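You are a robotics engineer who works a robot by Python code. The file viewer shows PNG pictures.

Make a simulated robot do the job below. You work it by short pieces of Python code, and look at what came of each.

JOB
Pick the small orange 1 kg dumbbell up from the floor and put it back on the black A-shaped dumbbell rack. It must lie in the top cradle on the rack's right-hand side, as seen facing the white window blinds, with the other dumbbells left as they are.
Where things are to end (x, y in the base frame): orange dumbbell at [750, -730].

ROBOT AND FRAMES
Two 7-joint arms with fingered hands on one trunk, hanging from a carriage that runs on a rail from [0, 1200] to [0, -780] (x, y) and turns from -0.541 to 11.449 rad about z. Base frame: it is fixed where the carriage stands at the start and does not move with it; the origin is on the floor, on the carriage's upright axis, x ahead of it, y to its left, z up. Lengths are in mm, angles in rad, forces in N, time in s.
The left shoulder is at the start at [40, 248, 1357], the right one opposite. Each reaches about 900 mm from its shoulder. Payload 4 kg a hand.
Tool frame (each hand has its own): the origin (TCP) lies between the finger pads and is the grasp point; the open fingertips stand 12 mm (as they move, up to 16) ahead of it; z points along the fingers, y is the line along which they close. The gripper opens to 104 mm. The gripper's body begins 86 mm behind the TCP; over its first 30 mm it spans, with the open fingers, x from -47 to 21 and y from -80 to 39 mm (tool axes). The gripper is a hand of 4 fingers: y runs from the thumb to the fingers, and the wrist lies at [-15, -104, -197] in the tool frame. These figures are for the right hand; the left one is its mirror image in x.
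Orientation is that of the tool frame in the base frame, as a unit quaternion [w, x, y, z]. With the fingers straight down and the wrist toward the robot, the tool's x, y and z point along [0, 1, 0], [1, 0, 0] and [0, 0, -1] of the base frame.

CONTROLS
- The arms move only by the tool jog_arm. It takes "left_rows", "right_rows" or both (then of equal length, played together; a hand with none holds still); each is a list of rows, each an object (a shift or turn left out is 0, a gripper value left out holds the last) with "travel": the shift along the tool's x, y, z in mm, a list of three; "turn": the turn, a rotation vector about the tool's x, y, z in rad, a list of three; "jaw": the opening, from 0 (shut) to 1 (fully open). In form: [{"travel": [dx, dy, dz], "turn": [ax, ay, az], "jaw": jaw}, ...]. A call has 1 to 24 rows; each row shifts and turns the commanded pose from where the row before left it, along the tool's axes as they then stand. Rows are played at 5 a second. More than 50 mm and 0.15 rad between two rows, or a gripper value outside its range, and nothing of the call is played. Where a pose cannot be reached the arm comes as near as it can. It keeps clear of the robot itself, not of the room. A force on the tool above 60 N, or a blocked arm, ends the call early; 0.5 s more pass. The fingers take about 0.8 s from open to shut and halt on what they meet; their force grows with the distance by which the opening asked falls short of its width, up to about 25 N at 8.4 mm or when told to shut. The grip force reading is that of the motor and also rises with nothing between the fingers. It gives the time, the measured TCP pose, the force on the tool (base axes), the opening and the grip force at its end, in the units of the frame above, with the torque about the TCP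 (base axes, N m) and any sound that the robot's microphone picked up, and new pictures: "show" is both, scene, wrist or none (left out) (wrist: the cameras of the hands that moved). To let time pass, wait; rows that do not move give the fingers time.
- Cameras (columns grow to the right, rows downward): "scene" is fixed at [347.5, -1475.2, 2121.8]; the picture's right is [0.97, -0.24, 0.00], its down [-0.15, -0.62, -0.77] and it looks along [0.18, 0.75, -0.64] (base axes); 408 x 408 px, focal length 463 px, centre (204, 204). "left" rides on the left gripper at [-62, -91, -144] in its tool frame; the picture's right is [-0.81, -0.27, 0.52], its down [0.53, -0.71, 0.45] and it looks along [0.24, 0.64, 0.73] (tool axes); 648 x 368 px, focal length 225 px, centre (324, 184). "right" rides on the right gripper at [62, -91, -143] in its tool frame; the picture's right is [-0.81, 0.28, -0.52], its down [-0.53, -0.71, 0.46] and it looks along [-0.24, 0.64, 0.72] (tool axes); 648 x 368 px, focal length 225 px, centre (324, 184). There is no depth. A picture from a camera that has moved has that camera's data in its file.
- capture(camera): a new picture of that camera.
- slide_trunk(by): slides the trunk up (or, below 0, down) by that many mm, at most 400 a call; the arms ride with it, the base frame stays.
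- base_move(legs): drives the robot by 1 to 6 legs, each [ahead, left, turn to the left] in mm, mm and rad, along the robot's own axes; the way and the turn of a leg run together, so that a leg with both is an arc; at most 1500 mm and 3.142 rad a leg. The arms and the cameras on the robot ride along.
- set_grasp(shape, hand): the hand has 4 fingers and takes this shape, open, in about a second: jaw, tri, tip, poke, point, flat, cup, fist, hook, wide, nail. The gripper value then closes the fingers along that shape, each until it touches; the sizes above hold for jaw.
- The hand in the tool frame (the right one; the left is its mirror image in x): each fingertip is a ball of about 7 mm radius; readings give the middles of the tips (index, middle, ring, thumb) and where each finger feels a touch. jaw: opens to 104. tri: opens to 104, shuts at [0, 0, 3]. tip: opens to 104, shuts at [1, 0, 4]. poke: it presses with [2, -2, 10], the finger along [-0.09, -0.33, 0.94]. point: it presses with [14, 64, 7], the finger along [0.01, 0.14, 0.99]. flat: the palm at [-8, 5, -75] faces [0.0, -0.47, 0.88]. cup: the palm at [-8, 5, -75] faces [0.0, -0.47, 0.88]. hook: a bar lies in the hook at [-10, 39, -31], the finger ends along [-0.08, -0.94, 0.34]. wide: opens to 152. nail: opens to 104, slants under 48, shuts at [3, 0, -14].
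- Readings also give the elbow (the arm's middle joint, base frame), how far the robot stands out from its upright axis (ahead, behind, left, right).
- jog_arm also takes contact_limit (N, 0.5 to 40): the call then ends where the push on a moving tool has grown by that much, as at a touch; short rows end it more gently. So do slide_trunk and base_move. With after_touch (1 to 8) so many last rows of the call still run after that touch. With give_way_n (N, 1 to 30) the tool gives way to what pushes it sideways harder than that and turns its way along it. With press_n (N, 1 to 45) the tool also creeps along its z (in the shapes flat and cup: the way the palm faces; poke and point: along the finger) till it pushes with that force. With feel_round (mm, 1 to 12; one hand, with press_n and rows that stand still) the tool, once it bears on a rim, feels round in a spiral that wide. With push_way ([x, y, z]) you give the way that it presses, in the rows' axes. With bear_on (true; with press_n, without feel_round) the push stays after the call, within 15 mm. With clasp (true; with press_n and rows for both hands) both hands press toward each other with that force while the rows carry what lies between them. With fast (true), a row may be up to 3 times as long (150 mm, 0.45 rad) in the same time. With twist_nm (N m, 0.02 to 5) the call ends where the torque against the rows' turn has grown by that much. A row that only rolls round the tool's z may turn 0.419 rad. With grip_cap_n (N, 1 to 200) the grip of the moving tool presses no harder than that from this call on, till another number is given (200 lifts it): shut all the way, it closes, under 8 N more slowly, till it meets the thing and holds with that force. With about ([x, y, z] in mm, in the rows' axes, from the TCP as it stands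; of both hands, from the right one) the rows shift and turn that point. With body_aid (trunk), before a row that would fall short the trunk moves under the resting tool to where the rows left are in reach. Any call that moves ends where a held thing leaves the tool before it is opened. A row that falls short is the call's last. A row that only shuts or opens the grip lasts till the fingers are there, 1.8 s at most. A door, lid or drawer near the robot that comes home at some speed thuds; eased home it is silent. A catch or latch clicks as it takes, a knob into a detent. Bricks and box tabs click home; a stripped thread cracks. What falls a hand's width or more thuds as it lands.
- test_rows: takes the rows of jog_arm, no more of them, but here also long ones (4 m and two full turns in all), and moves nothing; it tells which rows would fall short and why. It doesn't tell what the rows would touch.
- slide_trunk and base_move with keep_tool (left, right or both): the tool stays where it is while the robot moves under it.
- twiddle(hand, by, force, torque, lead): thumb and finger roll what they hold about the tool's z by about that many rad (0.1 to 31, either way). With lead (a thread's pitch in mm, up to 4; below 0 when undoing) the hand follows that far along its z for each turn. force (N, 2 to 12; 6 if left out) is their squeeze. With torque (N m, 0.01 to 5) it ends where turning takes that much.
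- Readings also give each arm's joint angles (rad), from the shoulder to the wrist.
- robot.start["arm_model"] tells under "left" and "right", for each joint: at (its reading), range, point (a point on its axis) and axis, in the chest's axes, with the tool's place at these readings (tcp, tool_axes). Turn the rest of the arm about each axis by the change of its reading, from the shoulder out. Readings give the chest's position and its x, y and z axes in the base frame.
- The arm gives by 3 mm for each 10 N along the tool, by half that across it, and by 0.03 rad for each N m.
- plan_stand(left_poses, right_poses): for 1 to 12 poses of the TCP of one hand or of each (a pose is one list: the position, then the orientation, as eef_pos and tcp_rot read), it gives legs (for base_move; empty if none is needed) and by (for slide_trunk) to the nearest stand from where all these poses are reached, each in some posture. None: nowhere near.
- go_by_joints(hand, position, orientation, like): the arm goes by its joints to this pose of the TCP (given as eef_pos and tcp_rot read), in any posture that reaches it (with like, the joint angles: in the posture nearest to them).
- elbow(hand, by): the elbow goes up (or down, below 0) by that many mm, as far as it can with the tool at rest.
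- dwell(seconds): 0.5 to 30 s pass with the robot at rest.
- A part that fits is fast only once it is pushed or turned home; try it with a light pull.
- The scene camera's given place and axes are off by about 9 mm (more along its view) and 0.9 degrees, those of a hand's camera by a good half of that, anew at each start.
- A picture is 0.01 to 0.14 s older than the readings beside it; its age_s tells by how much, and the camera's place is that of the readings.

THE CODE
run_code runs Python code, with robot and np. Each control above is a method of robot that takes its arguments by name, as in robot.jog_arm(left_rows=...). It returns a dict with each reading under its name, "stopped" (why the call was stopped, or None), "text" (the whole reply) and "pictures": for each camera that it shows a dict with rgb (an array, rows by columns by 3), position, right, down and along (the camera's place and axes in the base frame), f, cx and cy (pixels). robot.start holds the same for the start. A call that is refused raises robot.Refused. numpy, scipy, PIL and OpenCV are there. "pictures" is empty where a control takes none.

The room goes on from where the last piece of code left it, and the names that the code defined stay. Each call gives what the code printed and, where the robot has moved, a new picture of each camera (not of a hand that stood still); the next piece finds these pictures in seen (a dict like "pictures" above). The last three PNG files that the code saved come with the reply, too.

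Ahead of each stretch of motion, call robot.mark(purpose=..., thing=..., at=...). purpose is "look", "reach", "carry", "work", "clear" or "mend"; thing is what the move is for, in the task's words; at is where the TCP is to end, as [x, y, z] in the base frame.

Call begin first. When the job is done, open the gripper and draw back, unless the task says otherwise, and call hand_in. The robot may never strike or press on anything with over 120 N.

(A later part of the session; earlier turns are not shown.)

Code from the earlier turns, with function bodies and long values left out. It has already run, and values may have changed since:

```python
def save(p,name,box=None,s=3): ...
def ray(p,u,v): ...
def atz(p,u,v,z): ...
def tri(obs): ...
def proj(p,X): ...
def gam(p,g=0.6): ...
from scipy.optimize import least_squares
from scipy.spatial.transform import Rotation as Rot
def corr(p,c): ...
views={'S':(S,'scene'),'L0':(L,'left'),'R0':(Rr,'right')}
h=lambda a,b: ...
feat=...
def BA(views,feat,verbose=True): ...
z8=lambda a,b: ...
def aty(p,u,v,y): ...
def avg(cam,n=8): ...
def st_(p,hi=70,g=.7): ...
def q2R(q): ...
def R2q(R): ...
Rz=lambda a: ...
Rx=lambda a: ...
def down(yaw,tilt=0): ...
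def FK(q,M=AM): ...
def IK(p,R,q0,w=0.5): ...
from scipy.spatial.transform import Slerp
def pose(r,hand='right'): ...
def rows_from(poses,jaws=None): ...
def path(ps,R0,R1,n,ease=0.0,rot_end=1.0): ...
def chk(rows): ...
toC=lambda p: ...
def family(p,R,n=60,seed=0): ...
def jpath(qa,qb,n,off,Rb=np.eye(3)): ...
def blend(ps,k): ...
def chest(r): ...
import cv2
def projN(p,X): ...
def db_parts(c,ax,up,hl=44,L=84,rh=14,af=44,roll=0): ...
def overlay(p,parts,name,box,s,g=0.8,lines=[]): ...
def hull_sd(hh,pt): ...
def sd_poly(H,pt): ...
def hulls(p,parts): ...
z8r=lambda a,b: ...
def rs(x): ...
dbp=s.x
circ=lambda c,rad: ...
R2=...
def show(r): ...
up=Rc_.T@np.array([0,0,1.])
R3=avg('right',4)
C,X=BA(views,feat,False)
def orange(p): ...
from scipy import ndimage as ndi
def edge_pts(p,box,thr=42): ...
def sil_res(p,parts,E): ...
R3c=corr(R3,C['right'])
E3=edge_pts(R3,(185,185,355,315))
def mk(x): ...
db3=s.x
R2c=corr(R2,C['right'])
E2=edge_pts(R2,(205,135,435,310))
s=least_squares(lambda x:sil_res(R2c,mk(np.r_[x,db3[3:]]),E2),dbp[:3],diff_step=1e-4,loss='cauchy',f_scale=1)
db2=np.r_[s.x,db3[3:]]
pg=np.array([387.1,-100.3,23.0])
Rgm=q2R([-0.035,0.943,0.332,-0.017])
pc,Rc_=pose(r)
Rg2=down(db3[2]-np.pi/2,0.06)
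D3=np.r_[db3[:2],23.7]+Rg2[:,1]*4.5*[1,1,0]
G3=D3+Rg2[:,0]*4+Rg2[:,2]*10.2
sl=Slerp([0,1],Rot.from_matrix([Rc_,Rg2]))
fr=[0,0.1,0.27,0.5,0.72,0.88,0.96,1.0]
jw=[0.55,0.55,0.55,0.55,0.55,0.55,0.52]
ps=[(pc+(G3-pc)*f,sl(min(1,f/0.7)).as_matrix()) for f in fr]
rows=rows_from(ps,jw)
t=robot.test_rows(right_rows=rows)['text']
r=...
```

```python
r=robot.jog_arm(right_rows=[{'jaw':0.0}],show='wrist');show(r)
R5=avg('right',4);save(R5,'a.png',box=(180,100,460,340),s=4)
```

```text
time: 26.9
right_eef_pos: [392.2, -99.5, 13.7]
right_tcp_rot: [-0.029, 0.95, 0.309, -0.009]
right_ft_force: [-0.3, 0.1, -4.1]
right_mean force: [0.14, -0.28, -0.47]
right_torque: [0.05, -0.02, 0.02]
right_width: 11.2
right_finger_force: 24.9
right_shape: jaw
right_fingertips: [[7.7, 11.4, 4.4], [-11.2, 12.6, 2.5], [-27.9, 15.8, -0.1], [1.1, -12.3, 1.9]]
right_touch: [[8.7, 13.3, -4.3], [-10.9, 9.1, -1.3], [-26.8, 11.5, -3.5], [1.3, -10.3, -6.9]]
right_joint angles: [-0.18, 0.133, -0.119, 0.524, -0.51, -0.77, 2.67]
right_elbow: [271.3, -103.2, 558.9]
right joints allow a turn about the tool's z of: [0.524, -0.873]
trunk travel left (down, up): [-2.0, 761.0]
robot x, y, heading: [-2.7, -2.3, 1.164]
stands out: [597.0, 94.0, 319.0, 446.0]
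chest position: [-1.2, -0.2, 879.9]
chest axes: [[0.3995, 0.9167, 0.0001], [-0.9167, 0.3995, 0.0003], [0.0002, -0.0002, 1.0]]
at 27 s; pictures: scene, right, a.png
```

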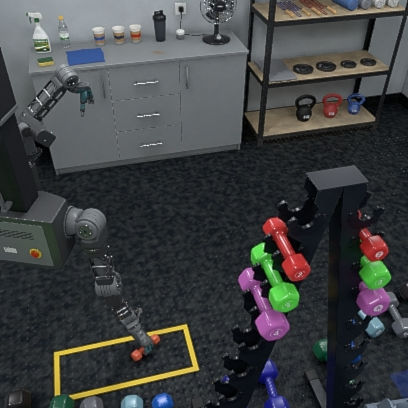

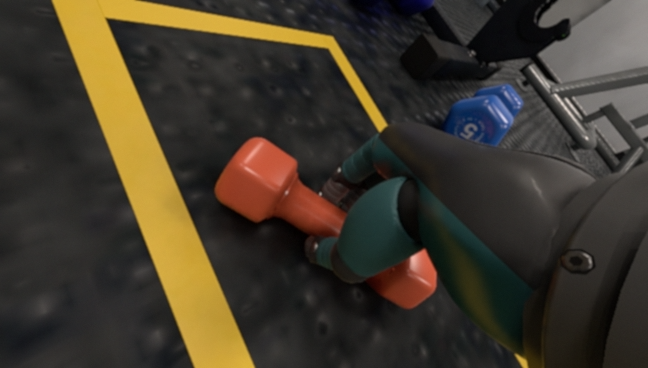

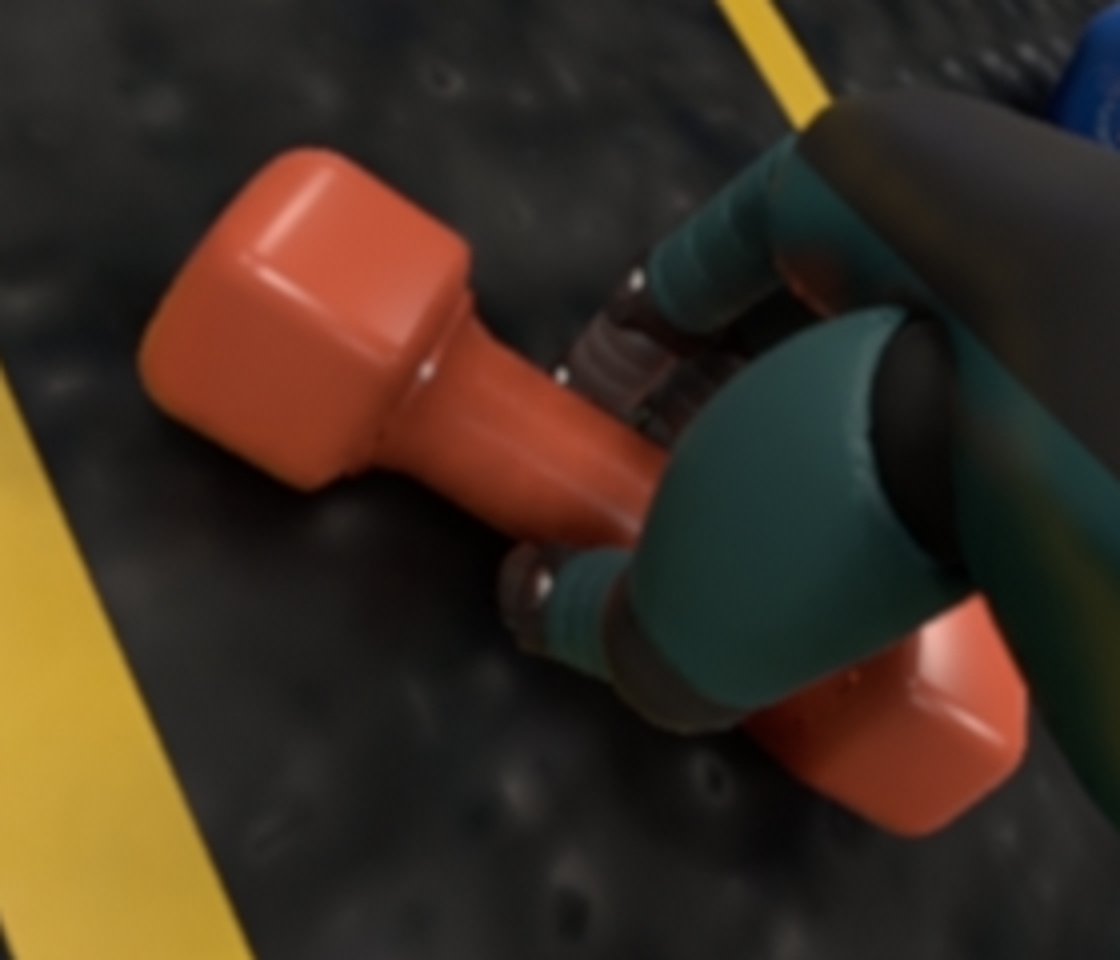

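```python
pc,Rc_=pose(r)
up=Rc_.T@np.array([0,0,1.])
robot.mark(purpose='carry',thing='orange dumbbell',at=(pc+[0,0,28]).round().tolist())
r=robot.jog_arm(right_rows=[{'travel':(up*d).tolist()} for d in [4,7,8,6,3]],show='wrist');show(r)
R6=avg('right',4);save(R6,'a.png',box=(180,100,460,340),s=4)
```

```text
time: 29.1
right_eef_pos: [388.7, -100.6, 41.4]
right_tcp_rot: [-0.029, 0.95, 0.309, -0.01]
right_ft_force: [0.4, -0.1, -9.3]
right_torque: [0.08, -0.07, -0.01]
right_width: 10.8
right_finger_force: 24.7
right_shape: jaw
right_fingertips: [[13.8, 9.8, 2.9], [-10.6, 11.2, 3.2], [-26.5, 16.0, -0.2], [1.1, -12.3, 1.9]]
right_touch: [[14.8, 10.6, -5.3], [-10.6, 9.3, -1.1], [-26.7, 11.7, -3.2], [0.3, -10.8, -7.3]]
right_joint angles: [-0.346, 0.164, -0.12, 0.84, -0.426, -0.908, 2.587]
right_elbow: [260.0, -151.2, 569.6]
right joints allow a turn about the tool's z of: [1.396, -1.396]
trunk travel left (down, up): [-2.0, 761.0]
robot x, y, heading: [-2.7, -2.3, 1.163]
stands out: [597.0, 113.0, 319.0, 444.0]
chest position: [-1.1, 0.9, 881.5]
chest axes: [[0.3996, 0.9167, -0.0001], [-0.9167, 0.3996, 0.0005], [0.0005, -0.0001, 1.0]]
at 29 s; pictures: scene, right, a.png
```

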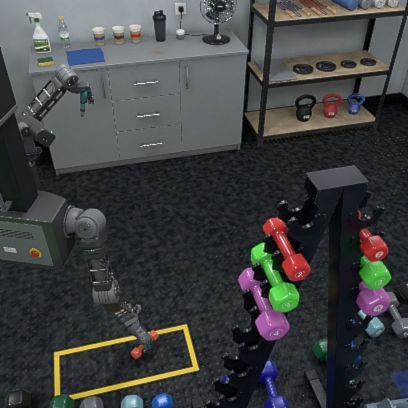

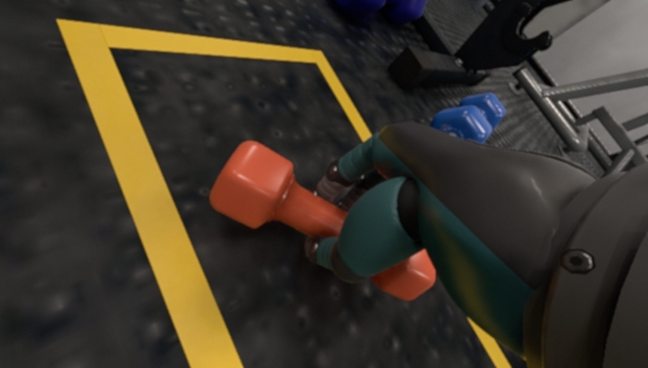

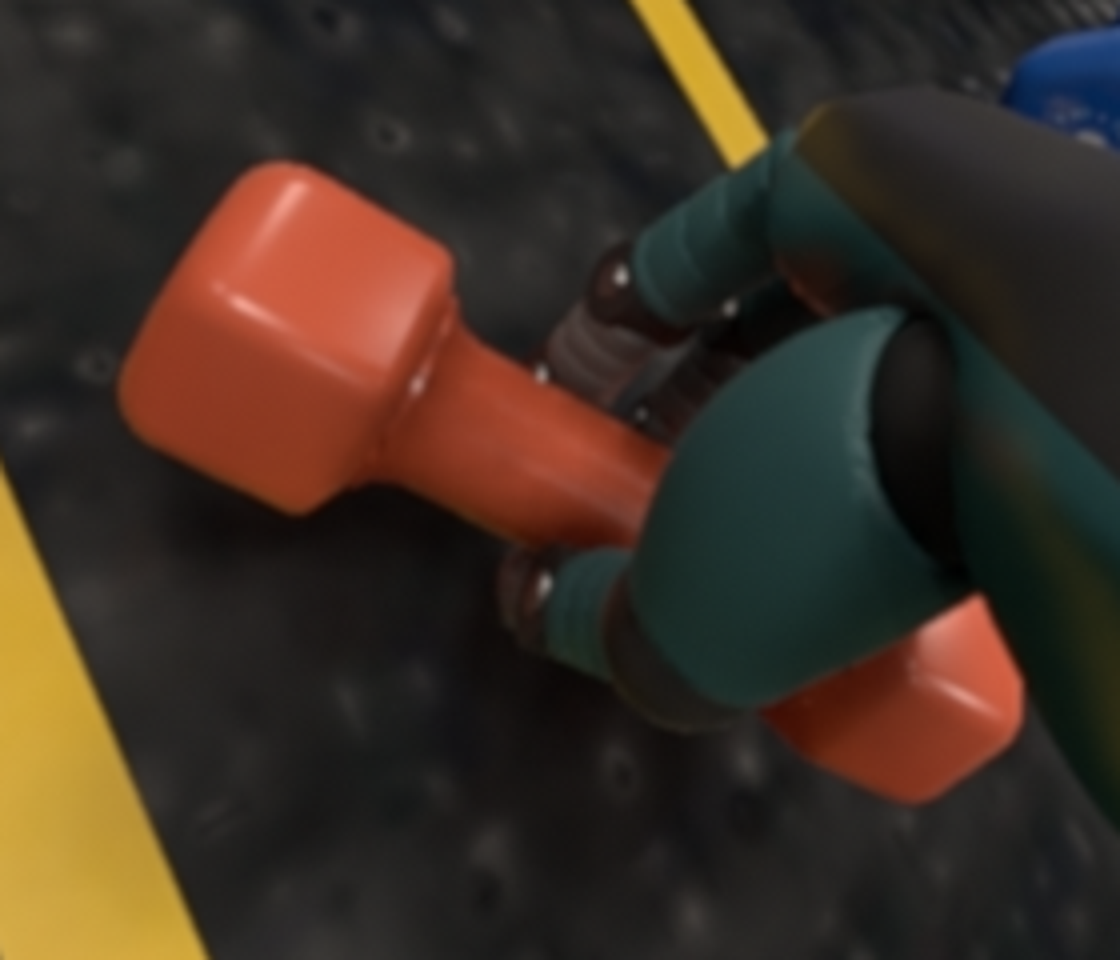

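```python
r=robot.dwell(seconds=1.5);show(r)
R7=avg('right',4);save(R7,'a.png',box=(180,100,460,340),s=4)
def mkT(x,p,R):
    c=p+R@x[:3];a=R@Rot.from_rotvec([0,x[3],x[4]]).as_matrix()
    return db_parts(c,a[:,0],-a[:,2],*db3[3:7],roll=x[5])
def fit_held(pic,r,x0,box=(195,120,450,320)):
    pc_,R_=pose(r);pp=corr(pic,C['right']);E=edge_pts(pic,box)
    s=least_squares(lambda x:sil_res(pp,mkT(x,pc_,R_),E),x0,diff_step=None,loss='cauchy',f_scale=.7,x_scale=[1,1,1,.02,.02,.05])
    return s.x,pp
x6,_=fit_held(R6,r,np.array([-4,-3,-11,0,0,0.]));x7,pp=fit_held(R7,r,x6);print(x6.round(3),x7.round(3))
overlay(pp,mkT(x7,*pose(r)),'b.png',(195,120,450,320),4)
```

```text
time: 30.6
right_eef_pos: [389.1, -100.5, 41.5]
right_tcp_rot: [-0.029, 0.95, 0.309, -0.01]
right_ft_force: [-0.1, 0.1, -9.9]
right_mean force: [0.2, 0.08, -9.82]
right_torque: [0.06, 0.01, -0.02]
right_width: 9.2
right_finger_force: 25.2
right_shape: jaw
right_fingertips: [[11.4, 9.2, 4.0], [-11.1, 6.8, 2.5], [-27.1, 11.1, 0.1], [1.5, -7.5, 2.4]]
right_touch: [[11.7, 13.3, -7.3], [-11.2, 11.9, -7.1], [-29.1, 22.2, -17.0], [2.7, -9.4, -10.1]]
right_joint angles: [-0.346, 0.164, -0.12, 0.84, -0.426, -0.908, 2.585]
right_elbow: [260.0, -151.2, 569.6]
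trunk travel left (down, up): [-2.0, 761.0]
robot x, y, heading: [-2.7, -2.3, 1.164]
stands out: [597.0, 113.0, 319.0, 445.0]
chest position: [-0.8, 1.1, 881.5]
chest axes: [[0.3995, 0.9167, 0.0001], [-0.9167, 0.3995, 0.0004], [0.0003, -0.0002, 1.0]]
[-1.6500e+00 -2.1790e+00 -1.0801e+01 -6.0000e-03 -6.2000e-02 -6.9000e-02] [  3.32    0.775 -13.935  -0.188  -0.19    0.687]
at 31 s; pictures: scene, a.png, b.png
```

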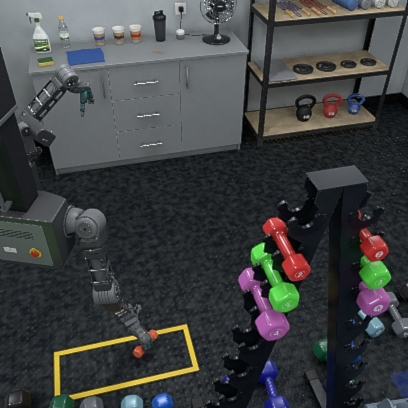

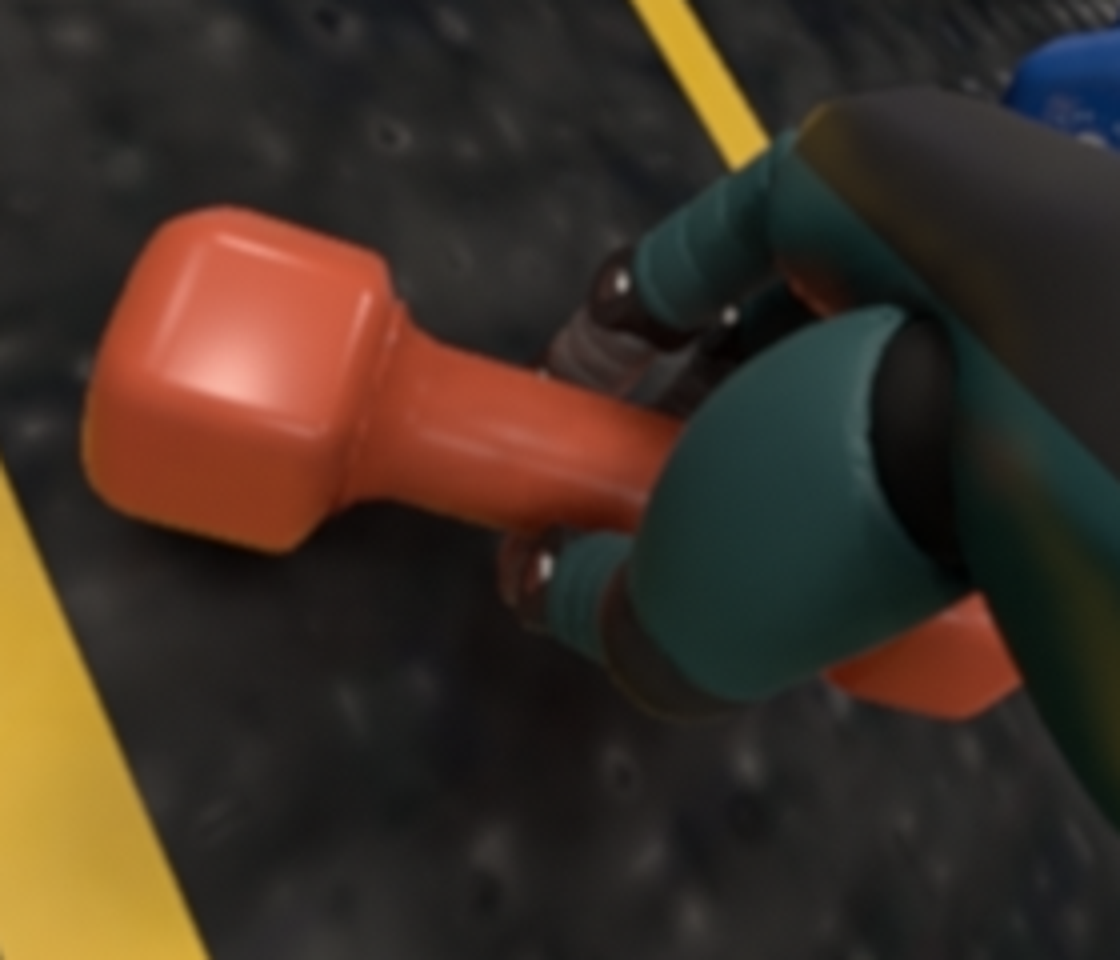

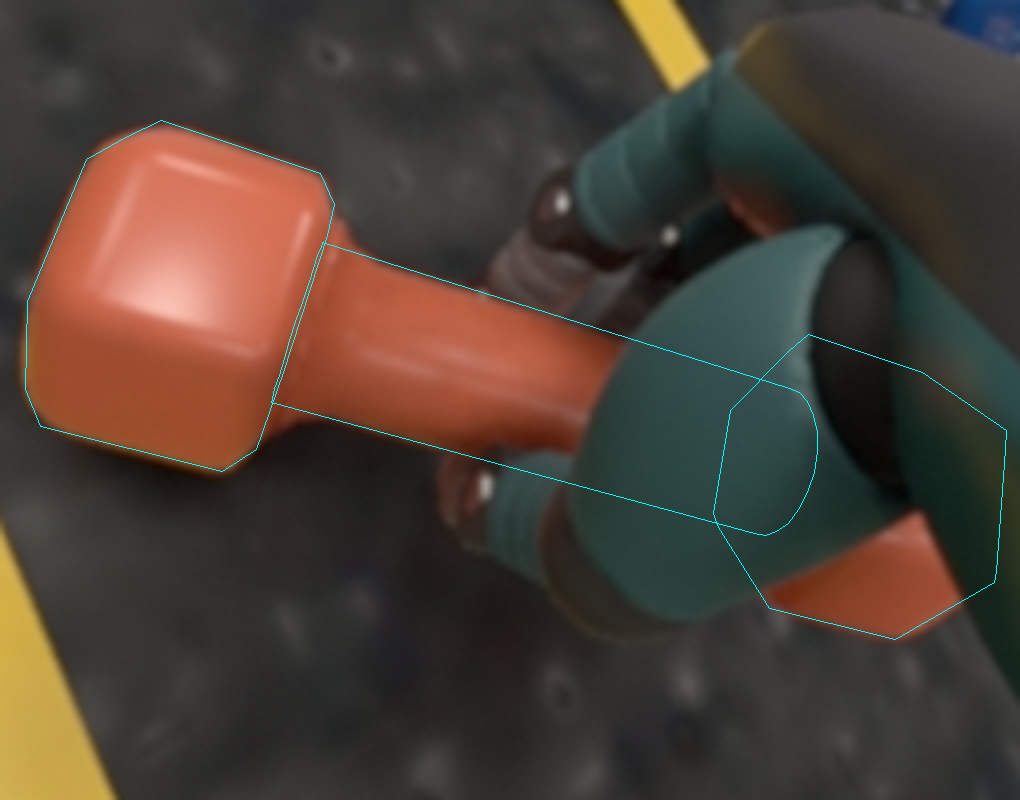

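```python
c=robot.capture(camera='right');show(c)
R8=avg('right',4);save(R8,'a.png',box=(180,100,460,340),s=4)
x8,pp=fit_held(R8,r,x7);print(x7.round(3),x8.round(3))
```

```text
taken
[  3.32    0.775 -13.935  -0.188  -0.19    0.687] [  3.38    0.923 -13.595  -0.185  -0.191   0.69 ]
at 31 s; pictures: a.png
```

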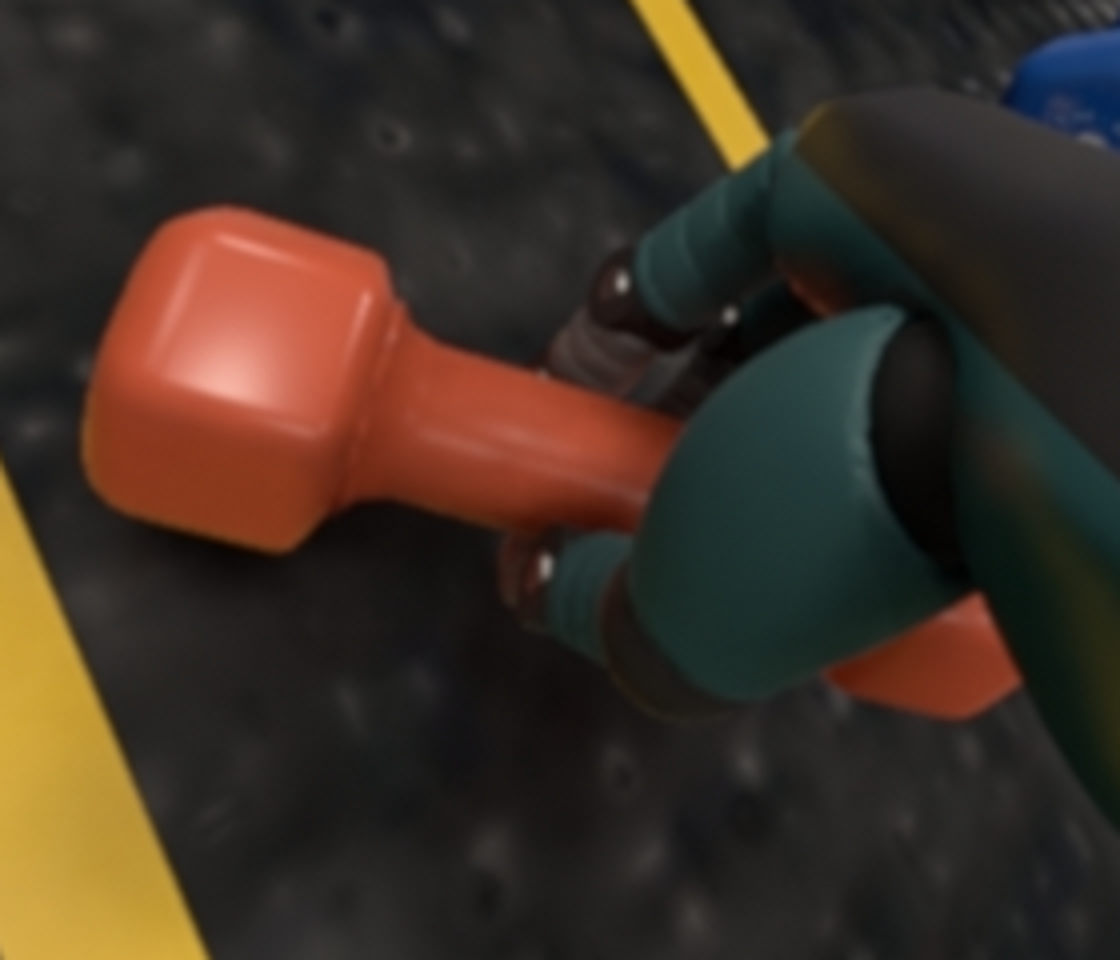

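```python
cp,cR=chest(r);pc,Rc_=pose(r)
def skew(x):
    a=Rot.from_rotvec([0,x[3],x[4]]).as_matrix();return a
Rs=skew(x8);print(Rs[:,0])
TH=np.radians(30)
Rend=down(0,0)@Rx(-(np.pi/2-TH))@Rs.T
p_s=cR.T@(pc-cp);R_s=cR.T@Rc_
yaw0=np.arctan2(R_s[1,1],R_s[0,1]);print(p_s,yaw0)
Pend=np.array([650,-315,150.])
def carry(u):
    ctrl=np.array([p_s,p_s+[40,-20,330],[600,-440,-330],Pend])
    from math import comb
    tt=np.linspace(0,1,400);B=sum(comb(3,i)*((1-tt)**(3-i)*tt**i)[:,None]*ctrl[i] for i in range(4))
    s=np.r_[0,np.cumsum(np.linalg.norm(np.diff(B,axis=0),axis=1))];Ltot=s[-1];s/=Ltot
    p=np.array([np.interp(u,s,B[:,j]) for j in range(3)])
    w=np.clip(u/0.85,0,1);w=0.5*w+0.5*(3*w*w-2*w**3)
    v=np.clip((u-0.04)/0.8,0,1);v=0.5*v+0.5*(3*v*v-2*v**3)
    Rd=down(yaw0*(1-w),0.06*(1-v)-(np.pi/2-TH)*v)
    k=np.clip(u/0.35,0,1)
    R=Rd@Rot.from_rotvec(Rot.from_matrix(Rs.T).as_rotvec()*k).as_matrix()
    return p,R,Ltot
q=np.array(r['right_joint angles'])
for u in np.linspace(0,1,15):
    p,R,Lt=carry(u);q,e=IK(p,R,q);print(round(u,2),p.round(),R[:,2].round(2),q.round(2),round(e,1),FK(q)[2][3].round())
print(Lt)
W=lambda u:(cR@carry(u)[0]+cp,cR@carry(u)[1])
rows=rows_from([(pc,Rc_)]+[W(u) for u in np.linspace(0,1,25)[1:]])
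print(robot.test_rows(right_rows=rows)['text'])
```

```text
[ 0.96482006 -0.18860392  0.18316882]
[  62.54433 -398.34653 -839.86271] -2.1016942772355653
0.0 [  63. -398. -840.] [ 0.03  0.05 -1.  ] [-0.35  0.16 -0.12  0.84 -0.43 -0.91  2.59] 0.0 [ -41. -298. -312.]
0.07 [  82. -403. -758.] [ 0.05  0.02 -1.  ] [-0.59  0.22 -0.1   1.36 -0.41 -1.14  2.48] 0.0 [-112. -316. -280.]
0.14 [ 118. -408. -682.] [ 0.06 -0.06 -1.  ] [-0.69  0.27 -0.11  1.67 -0.48 -1.32  2.39] 0.0 [-137. -331. -261.]
0.21 [ 165. -411. -612.] [ 0.1  -0.14 -0.98] [-0.72  0.33 -0.14  1.88 -0.57 -1.46  2.29] 0.0 [-142. -348. -252.]
0.29 [ 219. -413. -546.] [ 0.17 -0.23 -0.96] [-0.71  0.4  -0.17  2.04 -0.67 -1.53  2.18] 0.0 [-133. -370. -248.]
0.36 [ 275. -414. -484.] [ 0.28 -0.28 -0.92] [-0.68  0.5  -0.2   2.16 -0.75 -1.54  2.06] 0.0 [-117. -398. -243.]
0.43 [ 333. -412. -422.] [ 0.39 -0.31 -0.87] [-0.63  0.62 -0.21  2.25 -0.78 -1.49  1.93] 0.0 [ -93. -432. -234.]
0.5 [ 390. -408. -360.] [ 0.52 -0.29 -0.8 ] [-0.58  0.76 -0.17  2.32 -0.75 -1.37  1.84] 0.0 [ -66. -468. -216.]
0.57 [ 445. -403. -296.] [ 0.64 -0.23 -0.73] [-0.54  0.9  -0.09  2.36 -0.68 -1.22  1.79] 0.0 [ -37. -502. -190.]
0.64 [ 497. -394. -230.] [ 0.75 -0.13 -0.65] [-0.48  1.04  0.02  2.35 -0.58 -1.03  1.78] 0.0 [  -8. -528. -160.]
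0.71 [ 543. -383. -160.] [ 0.82 -0.01 -0.58] [-0.37  1.17  0.09  2.31 -0.46 -0.84  1.79] 0.0 [  23. -548. -128.]
0.79 [ 583. -370.  -87.] [ 0.85  0.1  -0.51] [-0.15  1.28  0.03  2.23 -0.33 -0.68  1.8 ] 0.0 [  57. -560.  -94.]
0.86 [ 614. -354.  -10.] [ 0.86  0.18 -0.48] [ 0.28  1.29 -0.19  2.14 -0.06 -0.58  1.61] 0.0 [  95. -559.  -82.]
0.93 [ 637. -335.   69.] [ 0.86  0.18 -0.48] [ 0.73  1.18 -0.4   2.07  0.28 -0.71  1.26] 0.0 [ 151. -544.  -82.]
1.0 [ 650. -315.  150.] [ 0.86  0.18 -0.48] [ 1.06  1.03 -0.5   1.96  0.45 -0.86  1.04] 0.0 [ 210. -519.  -65.]
1182.6476085543695
every row is in reach
right fingertips at the last pose, as now bent (base frame): [[540.0, 483.0, 1040.0], [558.0, 474.0, 1032.0], [574.0, 469.0, 1034.0], [541.0, 472.0, 1024.0]]
at 31 s; pictures: scene
```

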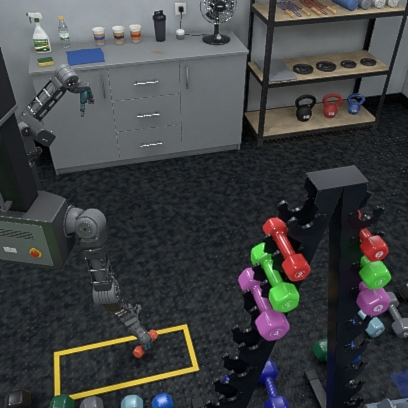

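```python
def eased(n,a=3):
    w=np.ones(n)
    for i in range(a): w[i]=w[-1-i]=(i+1)/(a+1)
    return np.cumsum(w)/w.sum()
us=0.5*eased(20,4)
rows=rows_from([(pc,Rc_)]+[W(u) for u in us]);print(chk(rows))
robot.mark(purpose='carry',thing='orange dumbbell',at=W(1)[0].round().tolist())
r=robot.jog_arm(right_rows=rows,show='wrist');show(r)
R9=avg('right',4)
x9,pp=fit_held(R9,r,x8);print(x8.round(3),x9.round(3))
overlay(pp,mkT(x9,*pose(r)),'b.png',(195,120,450,320),4)
```

```text
(np.float64(36.95792140597668), np.float64(0.11060991928589772))
time: 35.9
right_eef_pos: [527.9, 196.2, 520.4]
right_tcp_rot: [0.073, 0.599, 0.738, 0.303]
right_ft_force: [0.2, 0.0, -9.7]
right_torque: [0.08, -0.08, -0.01]
right_width: 8.9
right_finger_force: 25.1
right_shape: jaw
right_fingertips: [[3.9, 8.6, 3.5], [-10.7, 5.2, 0.0], [-26.6, 5.8, -2.7], [0.5, -9.2, 0.8]]
right_touch: [[5.4, 13.0, -7.8], [-10.1, 7.2, -6.5], [-27.1, 10.1, -10.8], [0.1, -9.9, -11.4]]
right_joint angles: [-0.565, 0.773, -0.183, 2.327, -0.745, -1.391, 1.833]
right_elbow: [407.7, -241.2, 662.2]
right joints allow a turn about the tool's z of: [1.92, -1.396]
trunk travel left (down, up): [-2.0, 761.0]
robot x, y, heading: [-2.7, -2.3, 1.163]
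stands out: [597.0, 138.0, 320.0, 551.0]
chest position: [-0.5, -0.0, 879.2]
chest axes: [[0.3996, 0.9167, -0.0004], [-0.9167, 0.3996, 0.0005], [0.0006, 0.0002, 1.0]]
[  3.38    0.923 -13.595  -0.185  -0.191   0.69 ] [ 1.214  6.558 -6.405 -0.159 -0.086  0.582]
at 36 s; pictures: scene, right, b.png
```

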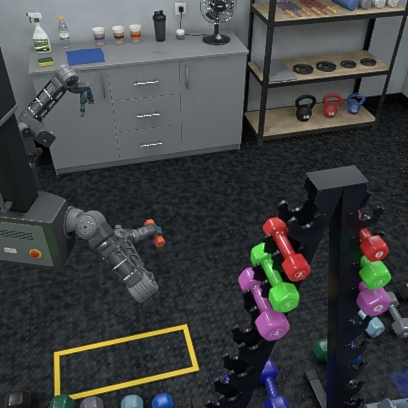

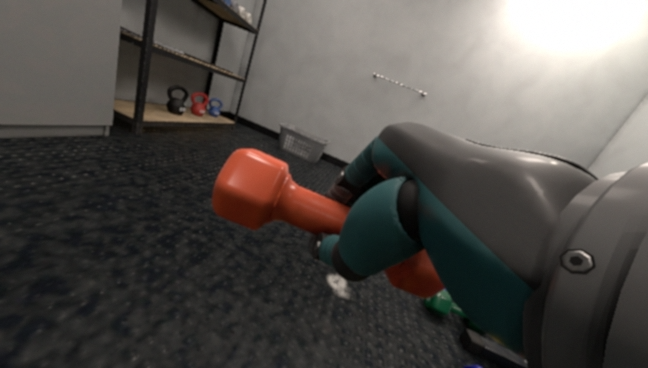

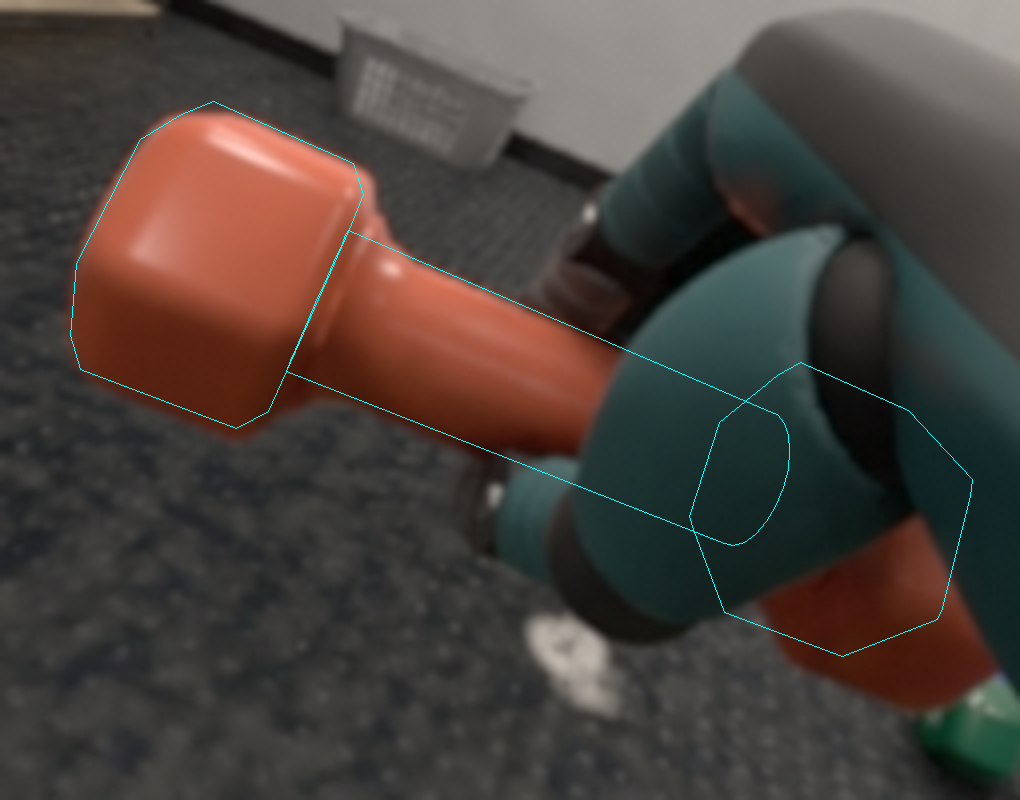

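```python
def edge_pts(p,box,thr=0.2):
    a=np.array(p['rgb'],float);x0,y0,x1,y1=box
    R_,G_,B_=a[...,0],a[...,1],a[...,2]
    core=(R_>1.6*G_)&(R_-G_>25)&(G_>=B_-3)
    lab,n=ndi.label(core);sz=ndi.sum(core,lab,range(1,n+1));core=np.isin(lab,1+np.where(sz>60)[0])
    core=ndi.binary_fill_holes(core)
    sc=R_-G_;inner=ndi.binary_erosion(core,iterations=2)
    _,idx=ndi.distance_transform_edt(~inner,return_indices=True);ref=sc[idx[0],idx[1]]
    al=np.where(inner,1,sc/np.maximum(ref,20))*ndi.binary_dilation(core,iterations=3)
    s=4;big=cv2.resize(al[y0:y1,x0:x1].astype(np.float32),None,fx=s,fy=s,interpolation=cv2.INTER_LINEAR)
    cs,_=cv2.findContours((big>0.5).astype(np.uint8),cv2.RETR_EXTERNAL,cv2.CHAIN_APPROX_NONE)
    P=np.concatenate([c[:,0] for c in cs if len(c)>60])[::12]
    P=(P+.5)/s+[x0,y0]
    teal=ndi.binary_dilation((G_>R_+6)&(B_>R_+4)&(abs(G_-B_)<12),iterations=5)
    return P[~teal[P[:,1].astype(int),P[:,0].astype(int)]]
def fit_held(pic,r,x0,box=(195,120,460,330),multi=True):
    pc_,R_=pose(r);pp=corr(pic,C['right']);E=edge_pts(pic,box)
    E=E[((E[:,0]<330)|(E[:,1]>270))]
    best=None
    for dz,roll in ([(0,0),(0.2,0),(0.2,.5),(0,.5)] if multi else [(0,0)]):
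        x=np.array(x0,float)+[0,0,0,0,dz,roll]
        s=least_squares(lambda x:sil_res(pp,mkT(x,pc_,R_),E),x,loss='soft_l1',f_scale=1,x_scale=[1,1,1,.02,.02,.05],max_nfev=30)
        if best is None or s.cost<best.cost: best=s
    return best.x,pp,np.abs(best.fun).mean()
x9,pp,e=fit_held(R9,r,[0,-3,-16,-0.1,-0.1,0.3]);print(x9.round(3),e,skew(x9)[:,0])
overlay(pp,mkT(x9,*pose(r)),'b.png',(195,120,460,330),4)
```

```text
[  0.127  -1.353 -17.77   -0.234  -0.028   0.685] 0.5798802850953001 [ 0.97237405 -0.02822032  0.23171605]
at 36 s; pictures: b.png
```

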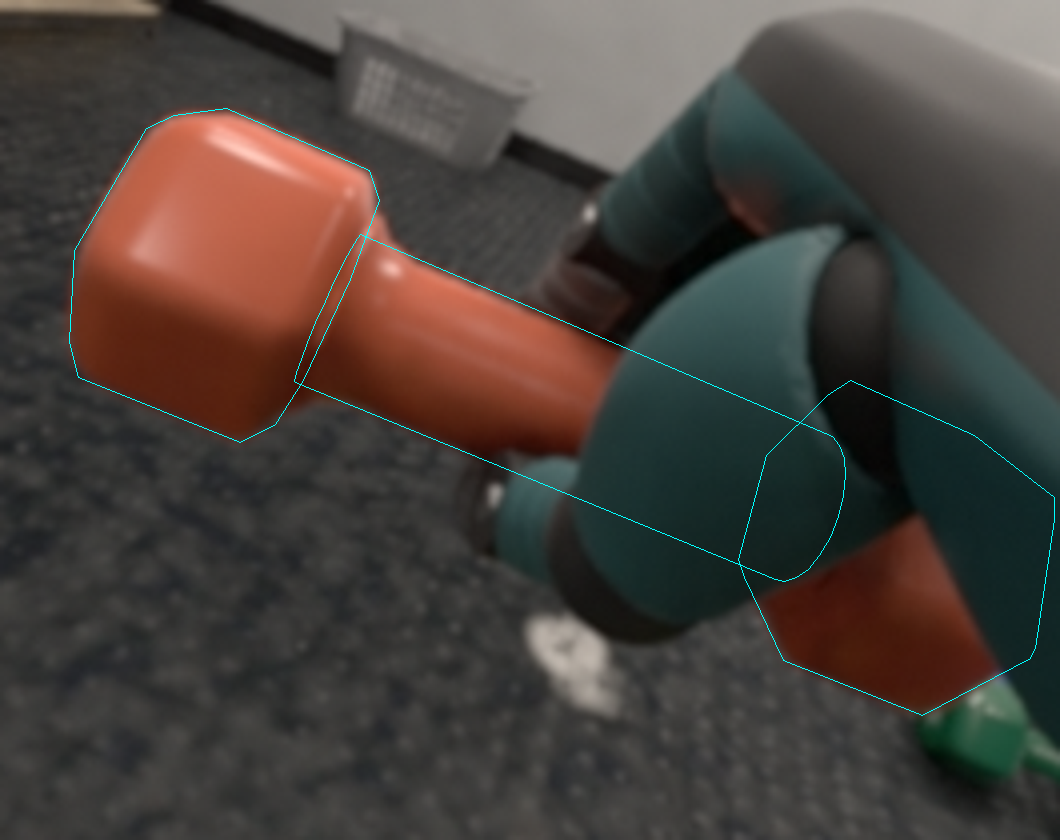

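```python
pc,Rc_=pose(r)
Rs_old=Rs.copy();Rs_new=skew(x9);TH=np.radians(33)
def W2(u):
    p,R,_=carry(u)
    k=np.clip((u-0.5)/0.3,0,1)
    Rmix=Slerp([0,1],Rot.from_matrix([Rs_old,Rs_new]))(k).as_matrix()
    return cR@p+cp,cR@R@Rs_old@Rmix.T
us=0.5+0.5*eased(20,4)
ps=[(pc,Rc_)]+[W2(u) for u in us]
rows=rows_from(ps);print(chk(rows),ps[-1][1].round(2))
t=robot.test_rows(right_rows=rows)['text'];print(t)
if t.startswith('every'):
    r=robot.jog_arm(right_rows=rows,show='wrist');show(r)
    R10=avg('right',4)
    x10,pp,e=fit_held(R10,r,x9);print(x10.round(3),e,skew(x10)[:,0])
    overlay(pp,mkT(x10,*pose(r)),'b.png',(195,120,460,330),4)
```

```text
(np.float64(36.95723809436051), np.float64(0.11655498283298918)) [[-0.96  0.24  0.11]
 [ 0.22  0.49  0.84]
 [ 0.15  0.84 -0.53]]
every row is in reach
right fingertips at the last pose, as now bent (base frame): [[544.0, 478.0, 1039.0], [558.0, 471.0, 1034.0], [573.0, 465.0, 1035.0], [544.0, 467.0, 1024.0]]
time: 40.2
right_eef_pos: [545.0, 470.8, 1031.7]
right_tcp_rot: [-0.01, 0.135, 0.863, 0.487]
right_ft_force: [0.9, -0.2, -8.7]
right_torque: [0.13, 0.0, -0.02]
right_width: 8.9
right_finger_force: 24.9
right_shape: jaw
right_fingertips: [[4.6, 7.6, 2.2], [-10.3, 3.2, 0.0], [-27.5, 4.2, -4.8], [0.8, -9.5, 2.9]]
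right_touch: [[6.1, 10.5, -9.6], [-9.3, 5.7, -7.6], [-25.2, 8.0, -12.2], [2.1, -10.8, -12.3]]
right_joint angles: [-0.218, 2.189, 0.36, 1.894, 0.031, -0.36, 2.29]
right_elbow: [509.0, -99.5, 1064.0]
right joints allow a turn about the tool's z of: [2.618, -6.283]
trunk travel left (down, up): [-2.0, 761.0]
robot x, y, heading: [-2.7, -2.3, 1.163]
stands out: [668.0, 94.0, 319.0, 588.0]
chest position: [-1.9, -1.6, 880.4]
chest axes: [[0.3996, 0.9167, -0.0007], [-0.9167, 0.3996, 0.0003], [0.0006, 0.0005, 1.0]]
[ 3.9000e-01 -1.1600e+00 -1.7064e+01 -2.7500e-01 -5.0000e-03  1.6830e+00] 4.855411338477846 [ 0.96243863 -0.00494347  0.27145432]
at 40 s; pictures: scene, right, b.png
```

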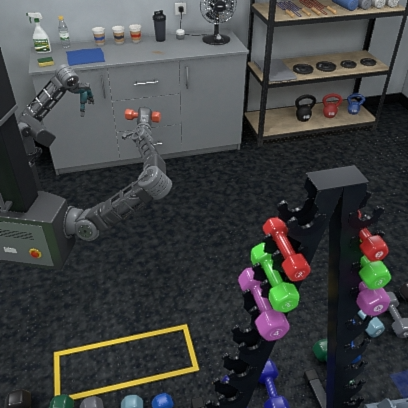

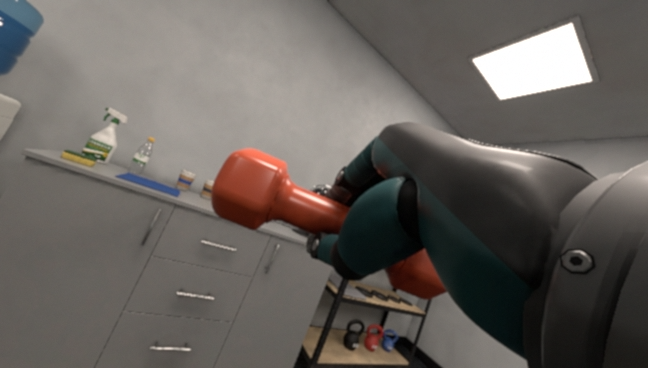

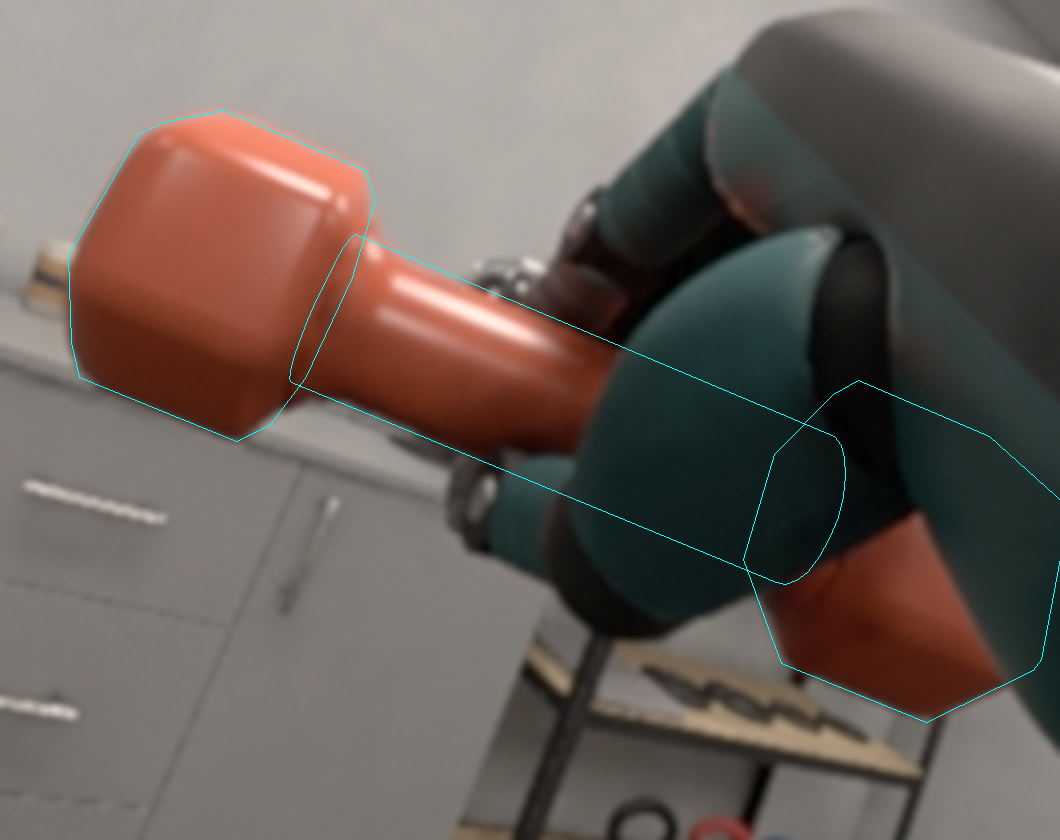

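```python
robot.mark(purpose='carry',thing='orange dumbbell',at=[650,-715,1430])
r=robot.slide_trunk(by=400);print(r['stopped'],r['right_eef_pos'],r['right_width'],r['right_touch'],r['right_ft_force'])
if not r['stopped']:
    hd=r['robot x, y, heading'][2]
    v=Rz(-hd/2)@np.array([0,-398,0])/np.sinc(hd/2/np.pi)
    r=robot.base_move(legs=[[float(v[0]),float(v[1]),-hd]]);print(r['text'])
    R11=avg('right',6);L11=avg('left',6);S11=avg('scene',6)
    save(gam(R11,.7),'a.png',s=2.5);save(gam(L11,.7),'b.png',s=2.5);save(gam(S11,.7),'c.png',s=3)
```

```text
None [546.0, 471.7, 1432.0] 8.4 [[9.2, 13.0, -13.0], [-8.3, 7.6, -8.6], [-28.0, 15.9, -20.8], [2.0, -10.6, -12.0]] [1.2, 0.4, -9.5]
time: 49.6
left_eef_pos: [519.7, -504.8, 1523.8]
left_tcp_rot: [0.0, 0.712, 0.702, 0.0]
left_ft_force: [-0.7, -0.7, 0.6]
left_torque: [0.0, -0.01, 0.02]
left_width: 103.6
left_finger_force: 0.0
left_shape: jaw
left_fingertips: [[-6.7, 58.1, 3.1], [10.7, 58.8, 4.3], [28.5, 59.7, -0.1], [0.1, -59.3, 2.2]]
left_joint angles: [2.279, -0.309, -0.997, 0.49, 1.096, -1.876, 0.744]
left_elbow: [261.7, -278.3, 1485.9]
right_eef_pos: [645.4, -719.6, 1431.9]
right_tcp_rot: [0.262, 0.591, 0.644, 0.41]
right_ft_force: [0.7, 0.2, -9.7]
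right_torque: [0.09, -0.15, -0.03]
right_width: 9.2
right_finger_force: 24.9
right_shape: jaw
right_fingertips: [[1.7, 6.7, 1.6], [-9.4, 4.4, -0.8], [-26.8, 7.0, -1.4], [0.6, -9.5, 1.4]]
right_touch: [[2.2, 13.5, -13.5], -, -, [1.5, -11.2, -12.8]]
right_joint angles: [-0.211, 2.197, 0.353, 1.888, 0.031, -0.351, 2.299]
right_elbow: [101.5, -901.6, 1466.8]
trunk travel left (down, up): [-400.0, 363.0]
robot x, y, heading: [2.1, -396.4, -0.017]
stands out: [669.0, 94.0, 319.0, 587.0]
chest position: [0.0, -396.5, 1277.7]
chest axes: [[0.9999, -0.0161, -0.0007], [0.0161, 0.9999, 0.0003], [0.0007, -0.0003, 1.0]]
cut short: leg 1
at 50 s; pictures: scene, right, left, a.png, b.png, c.png
```

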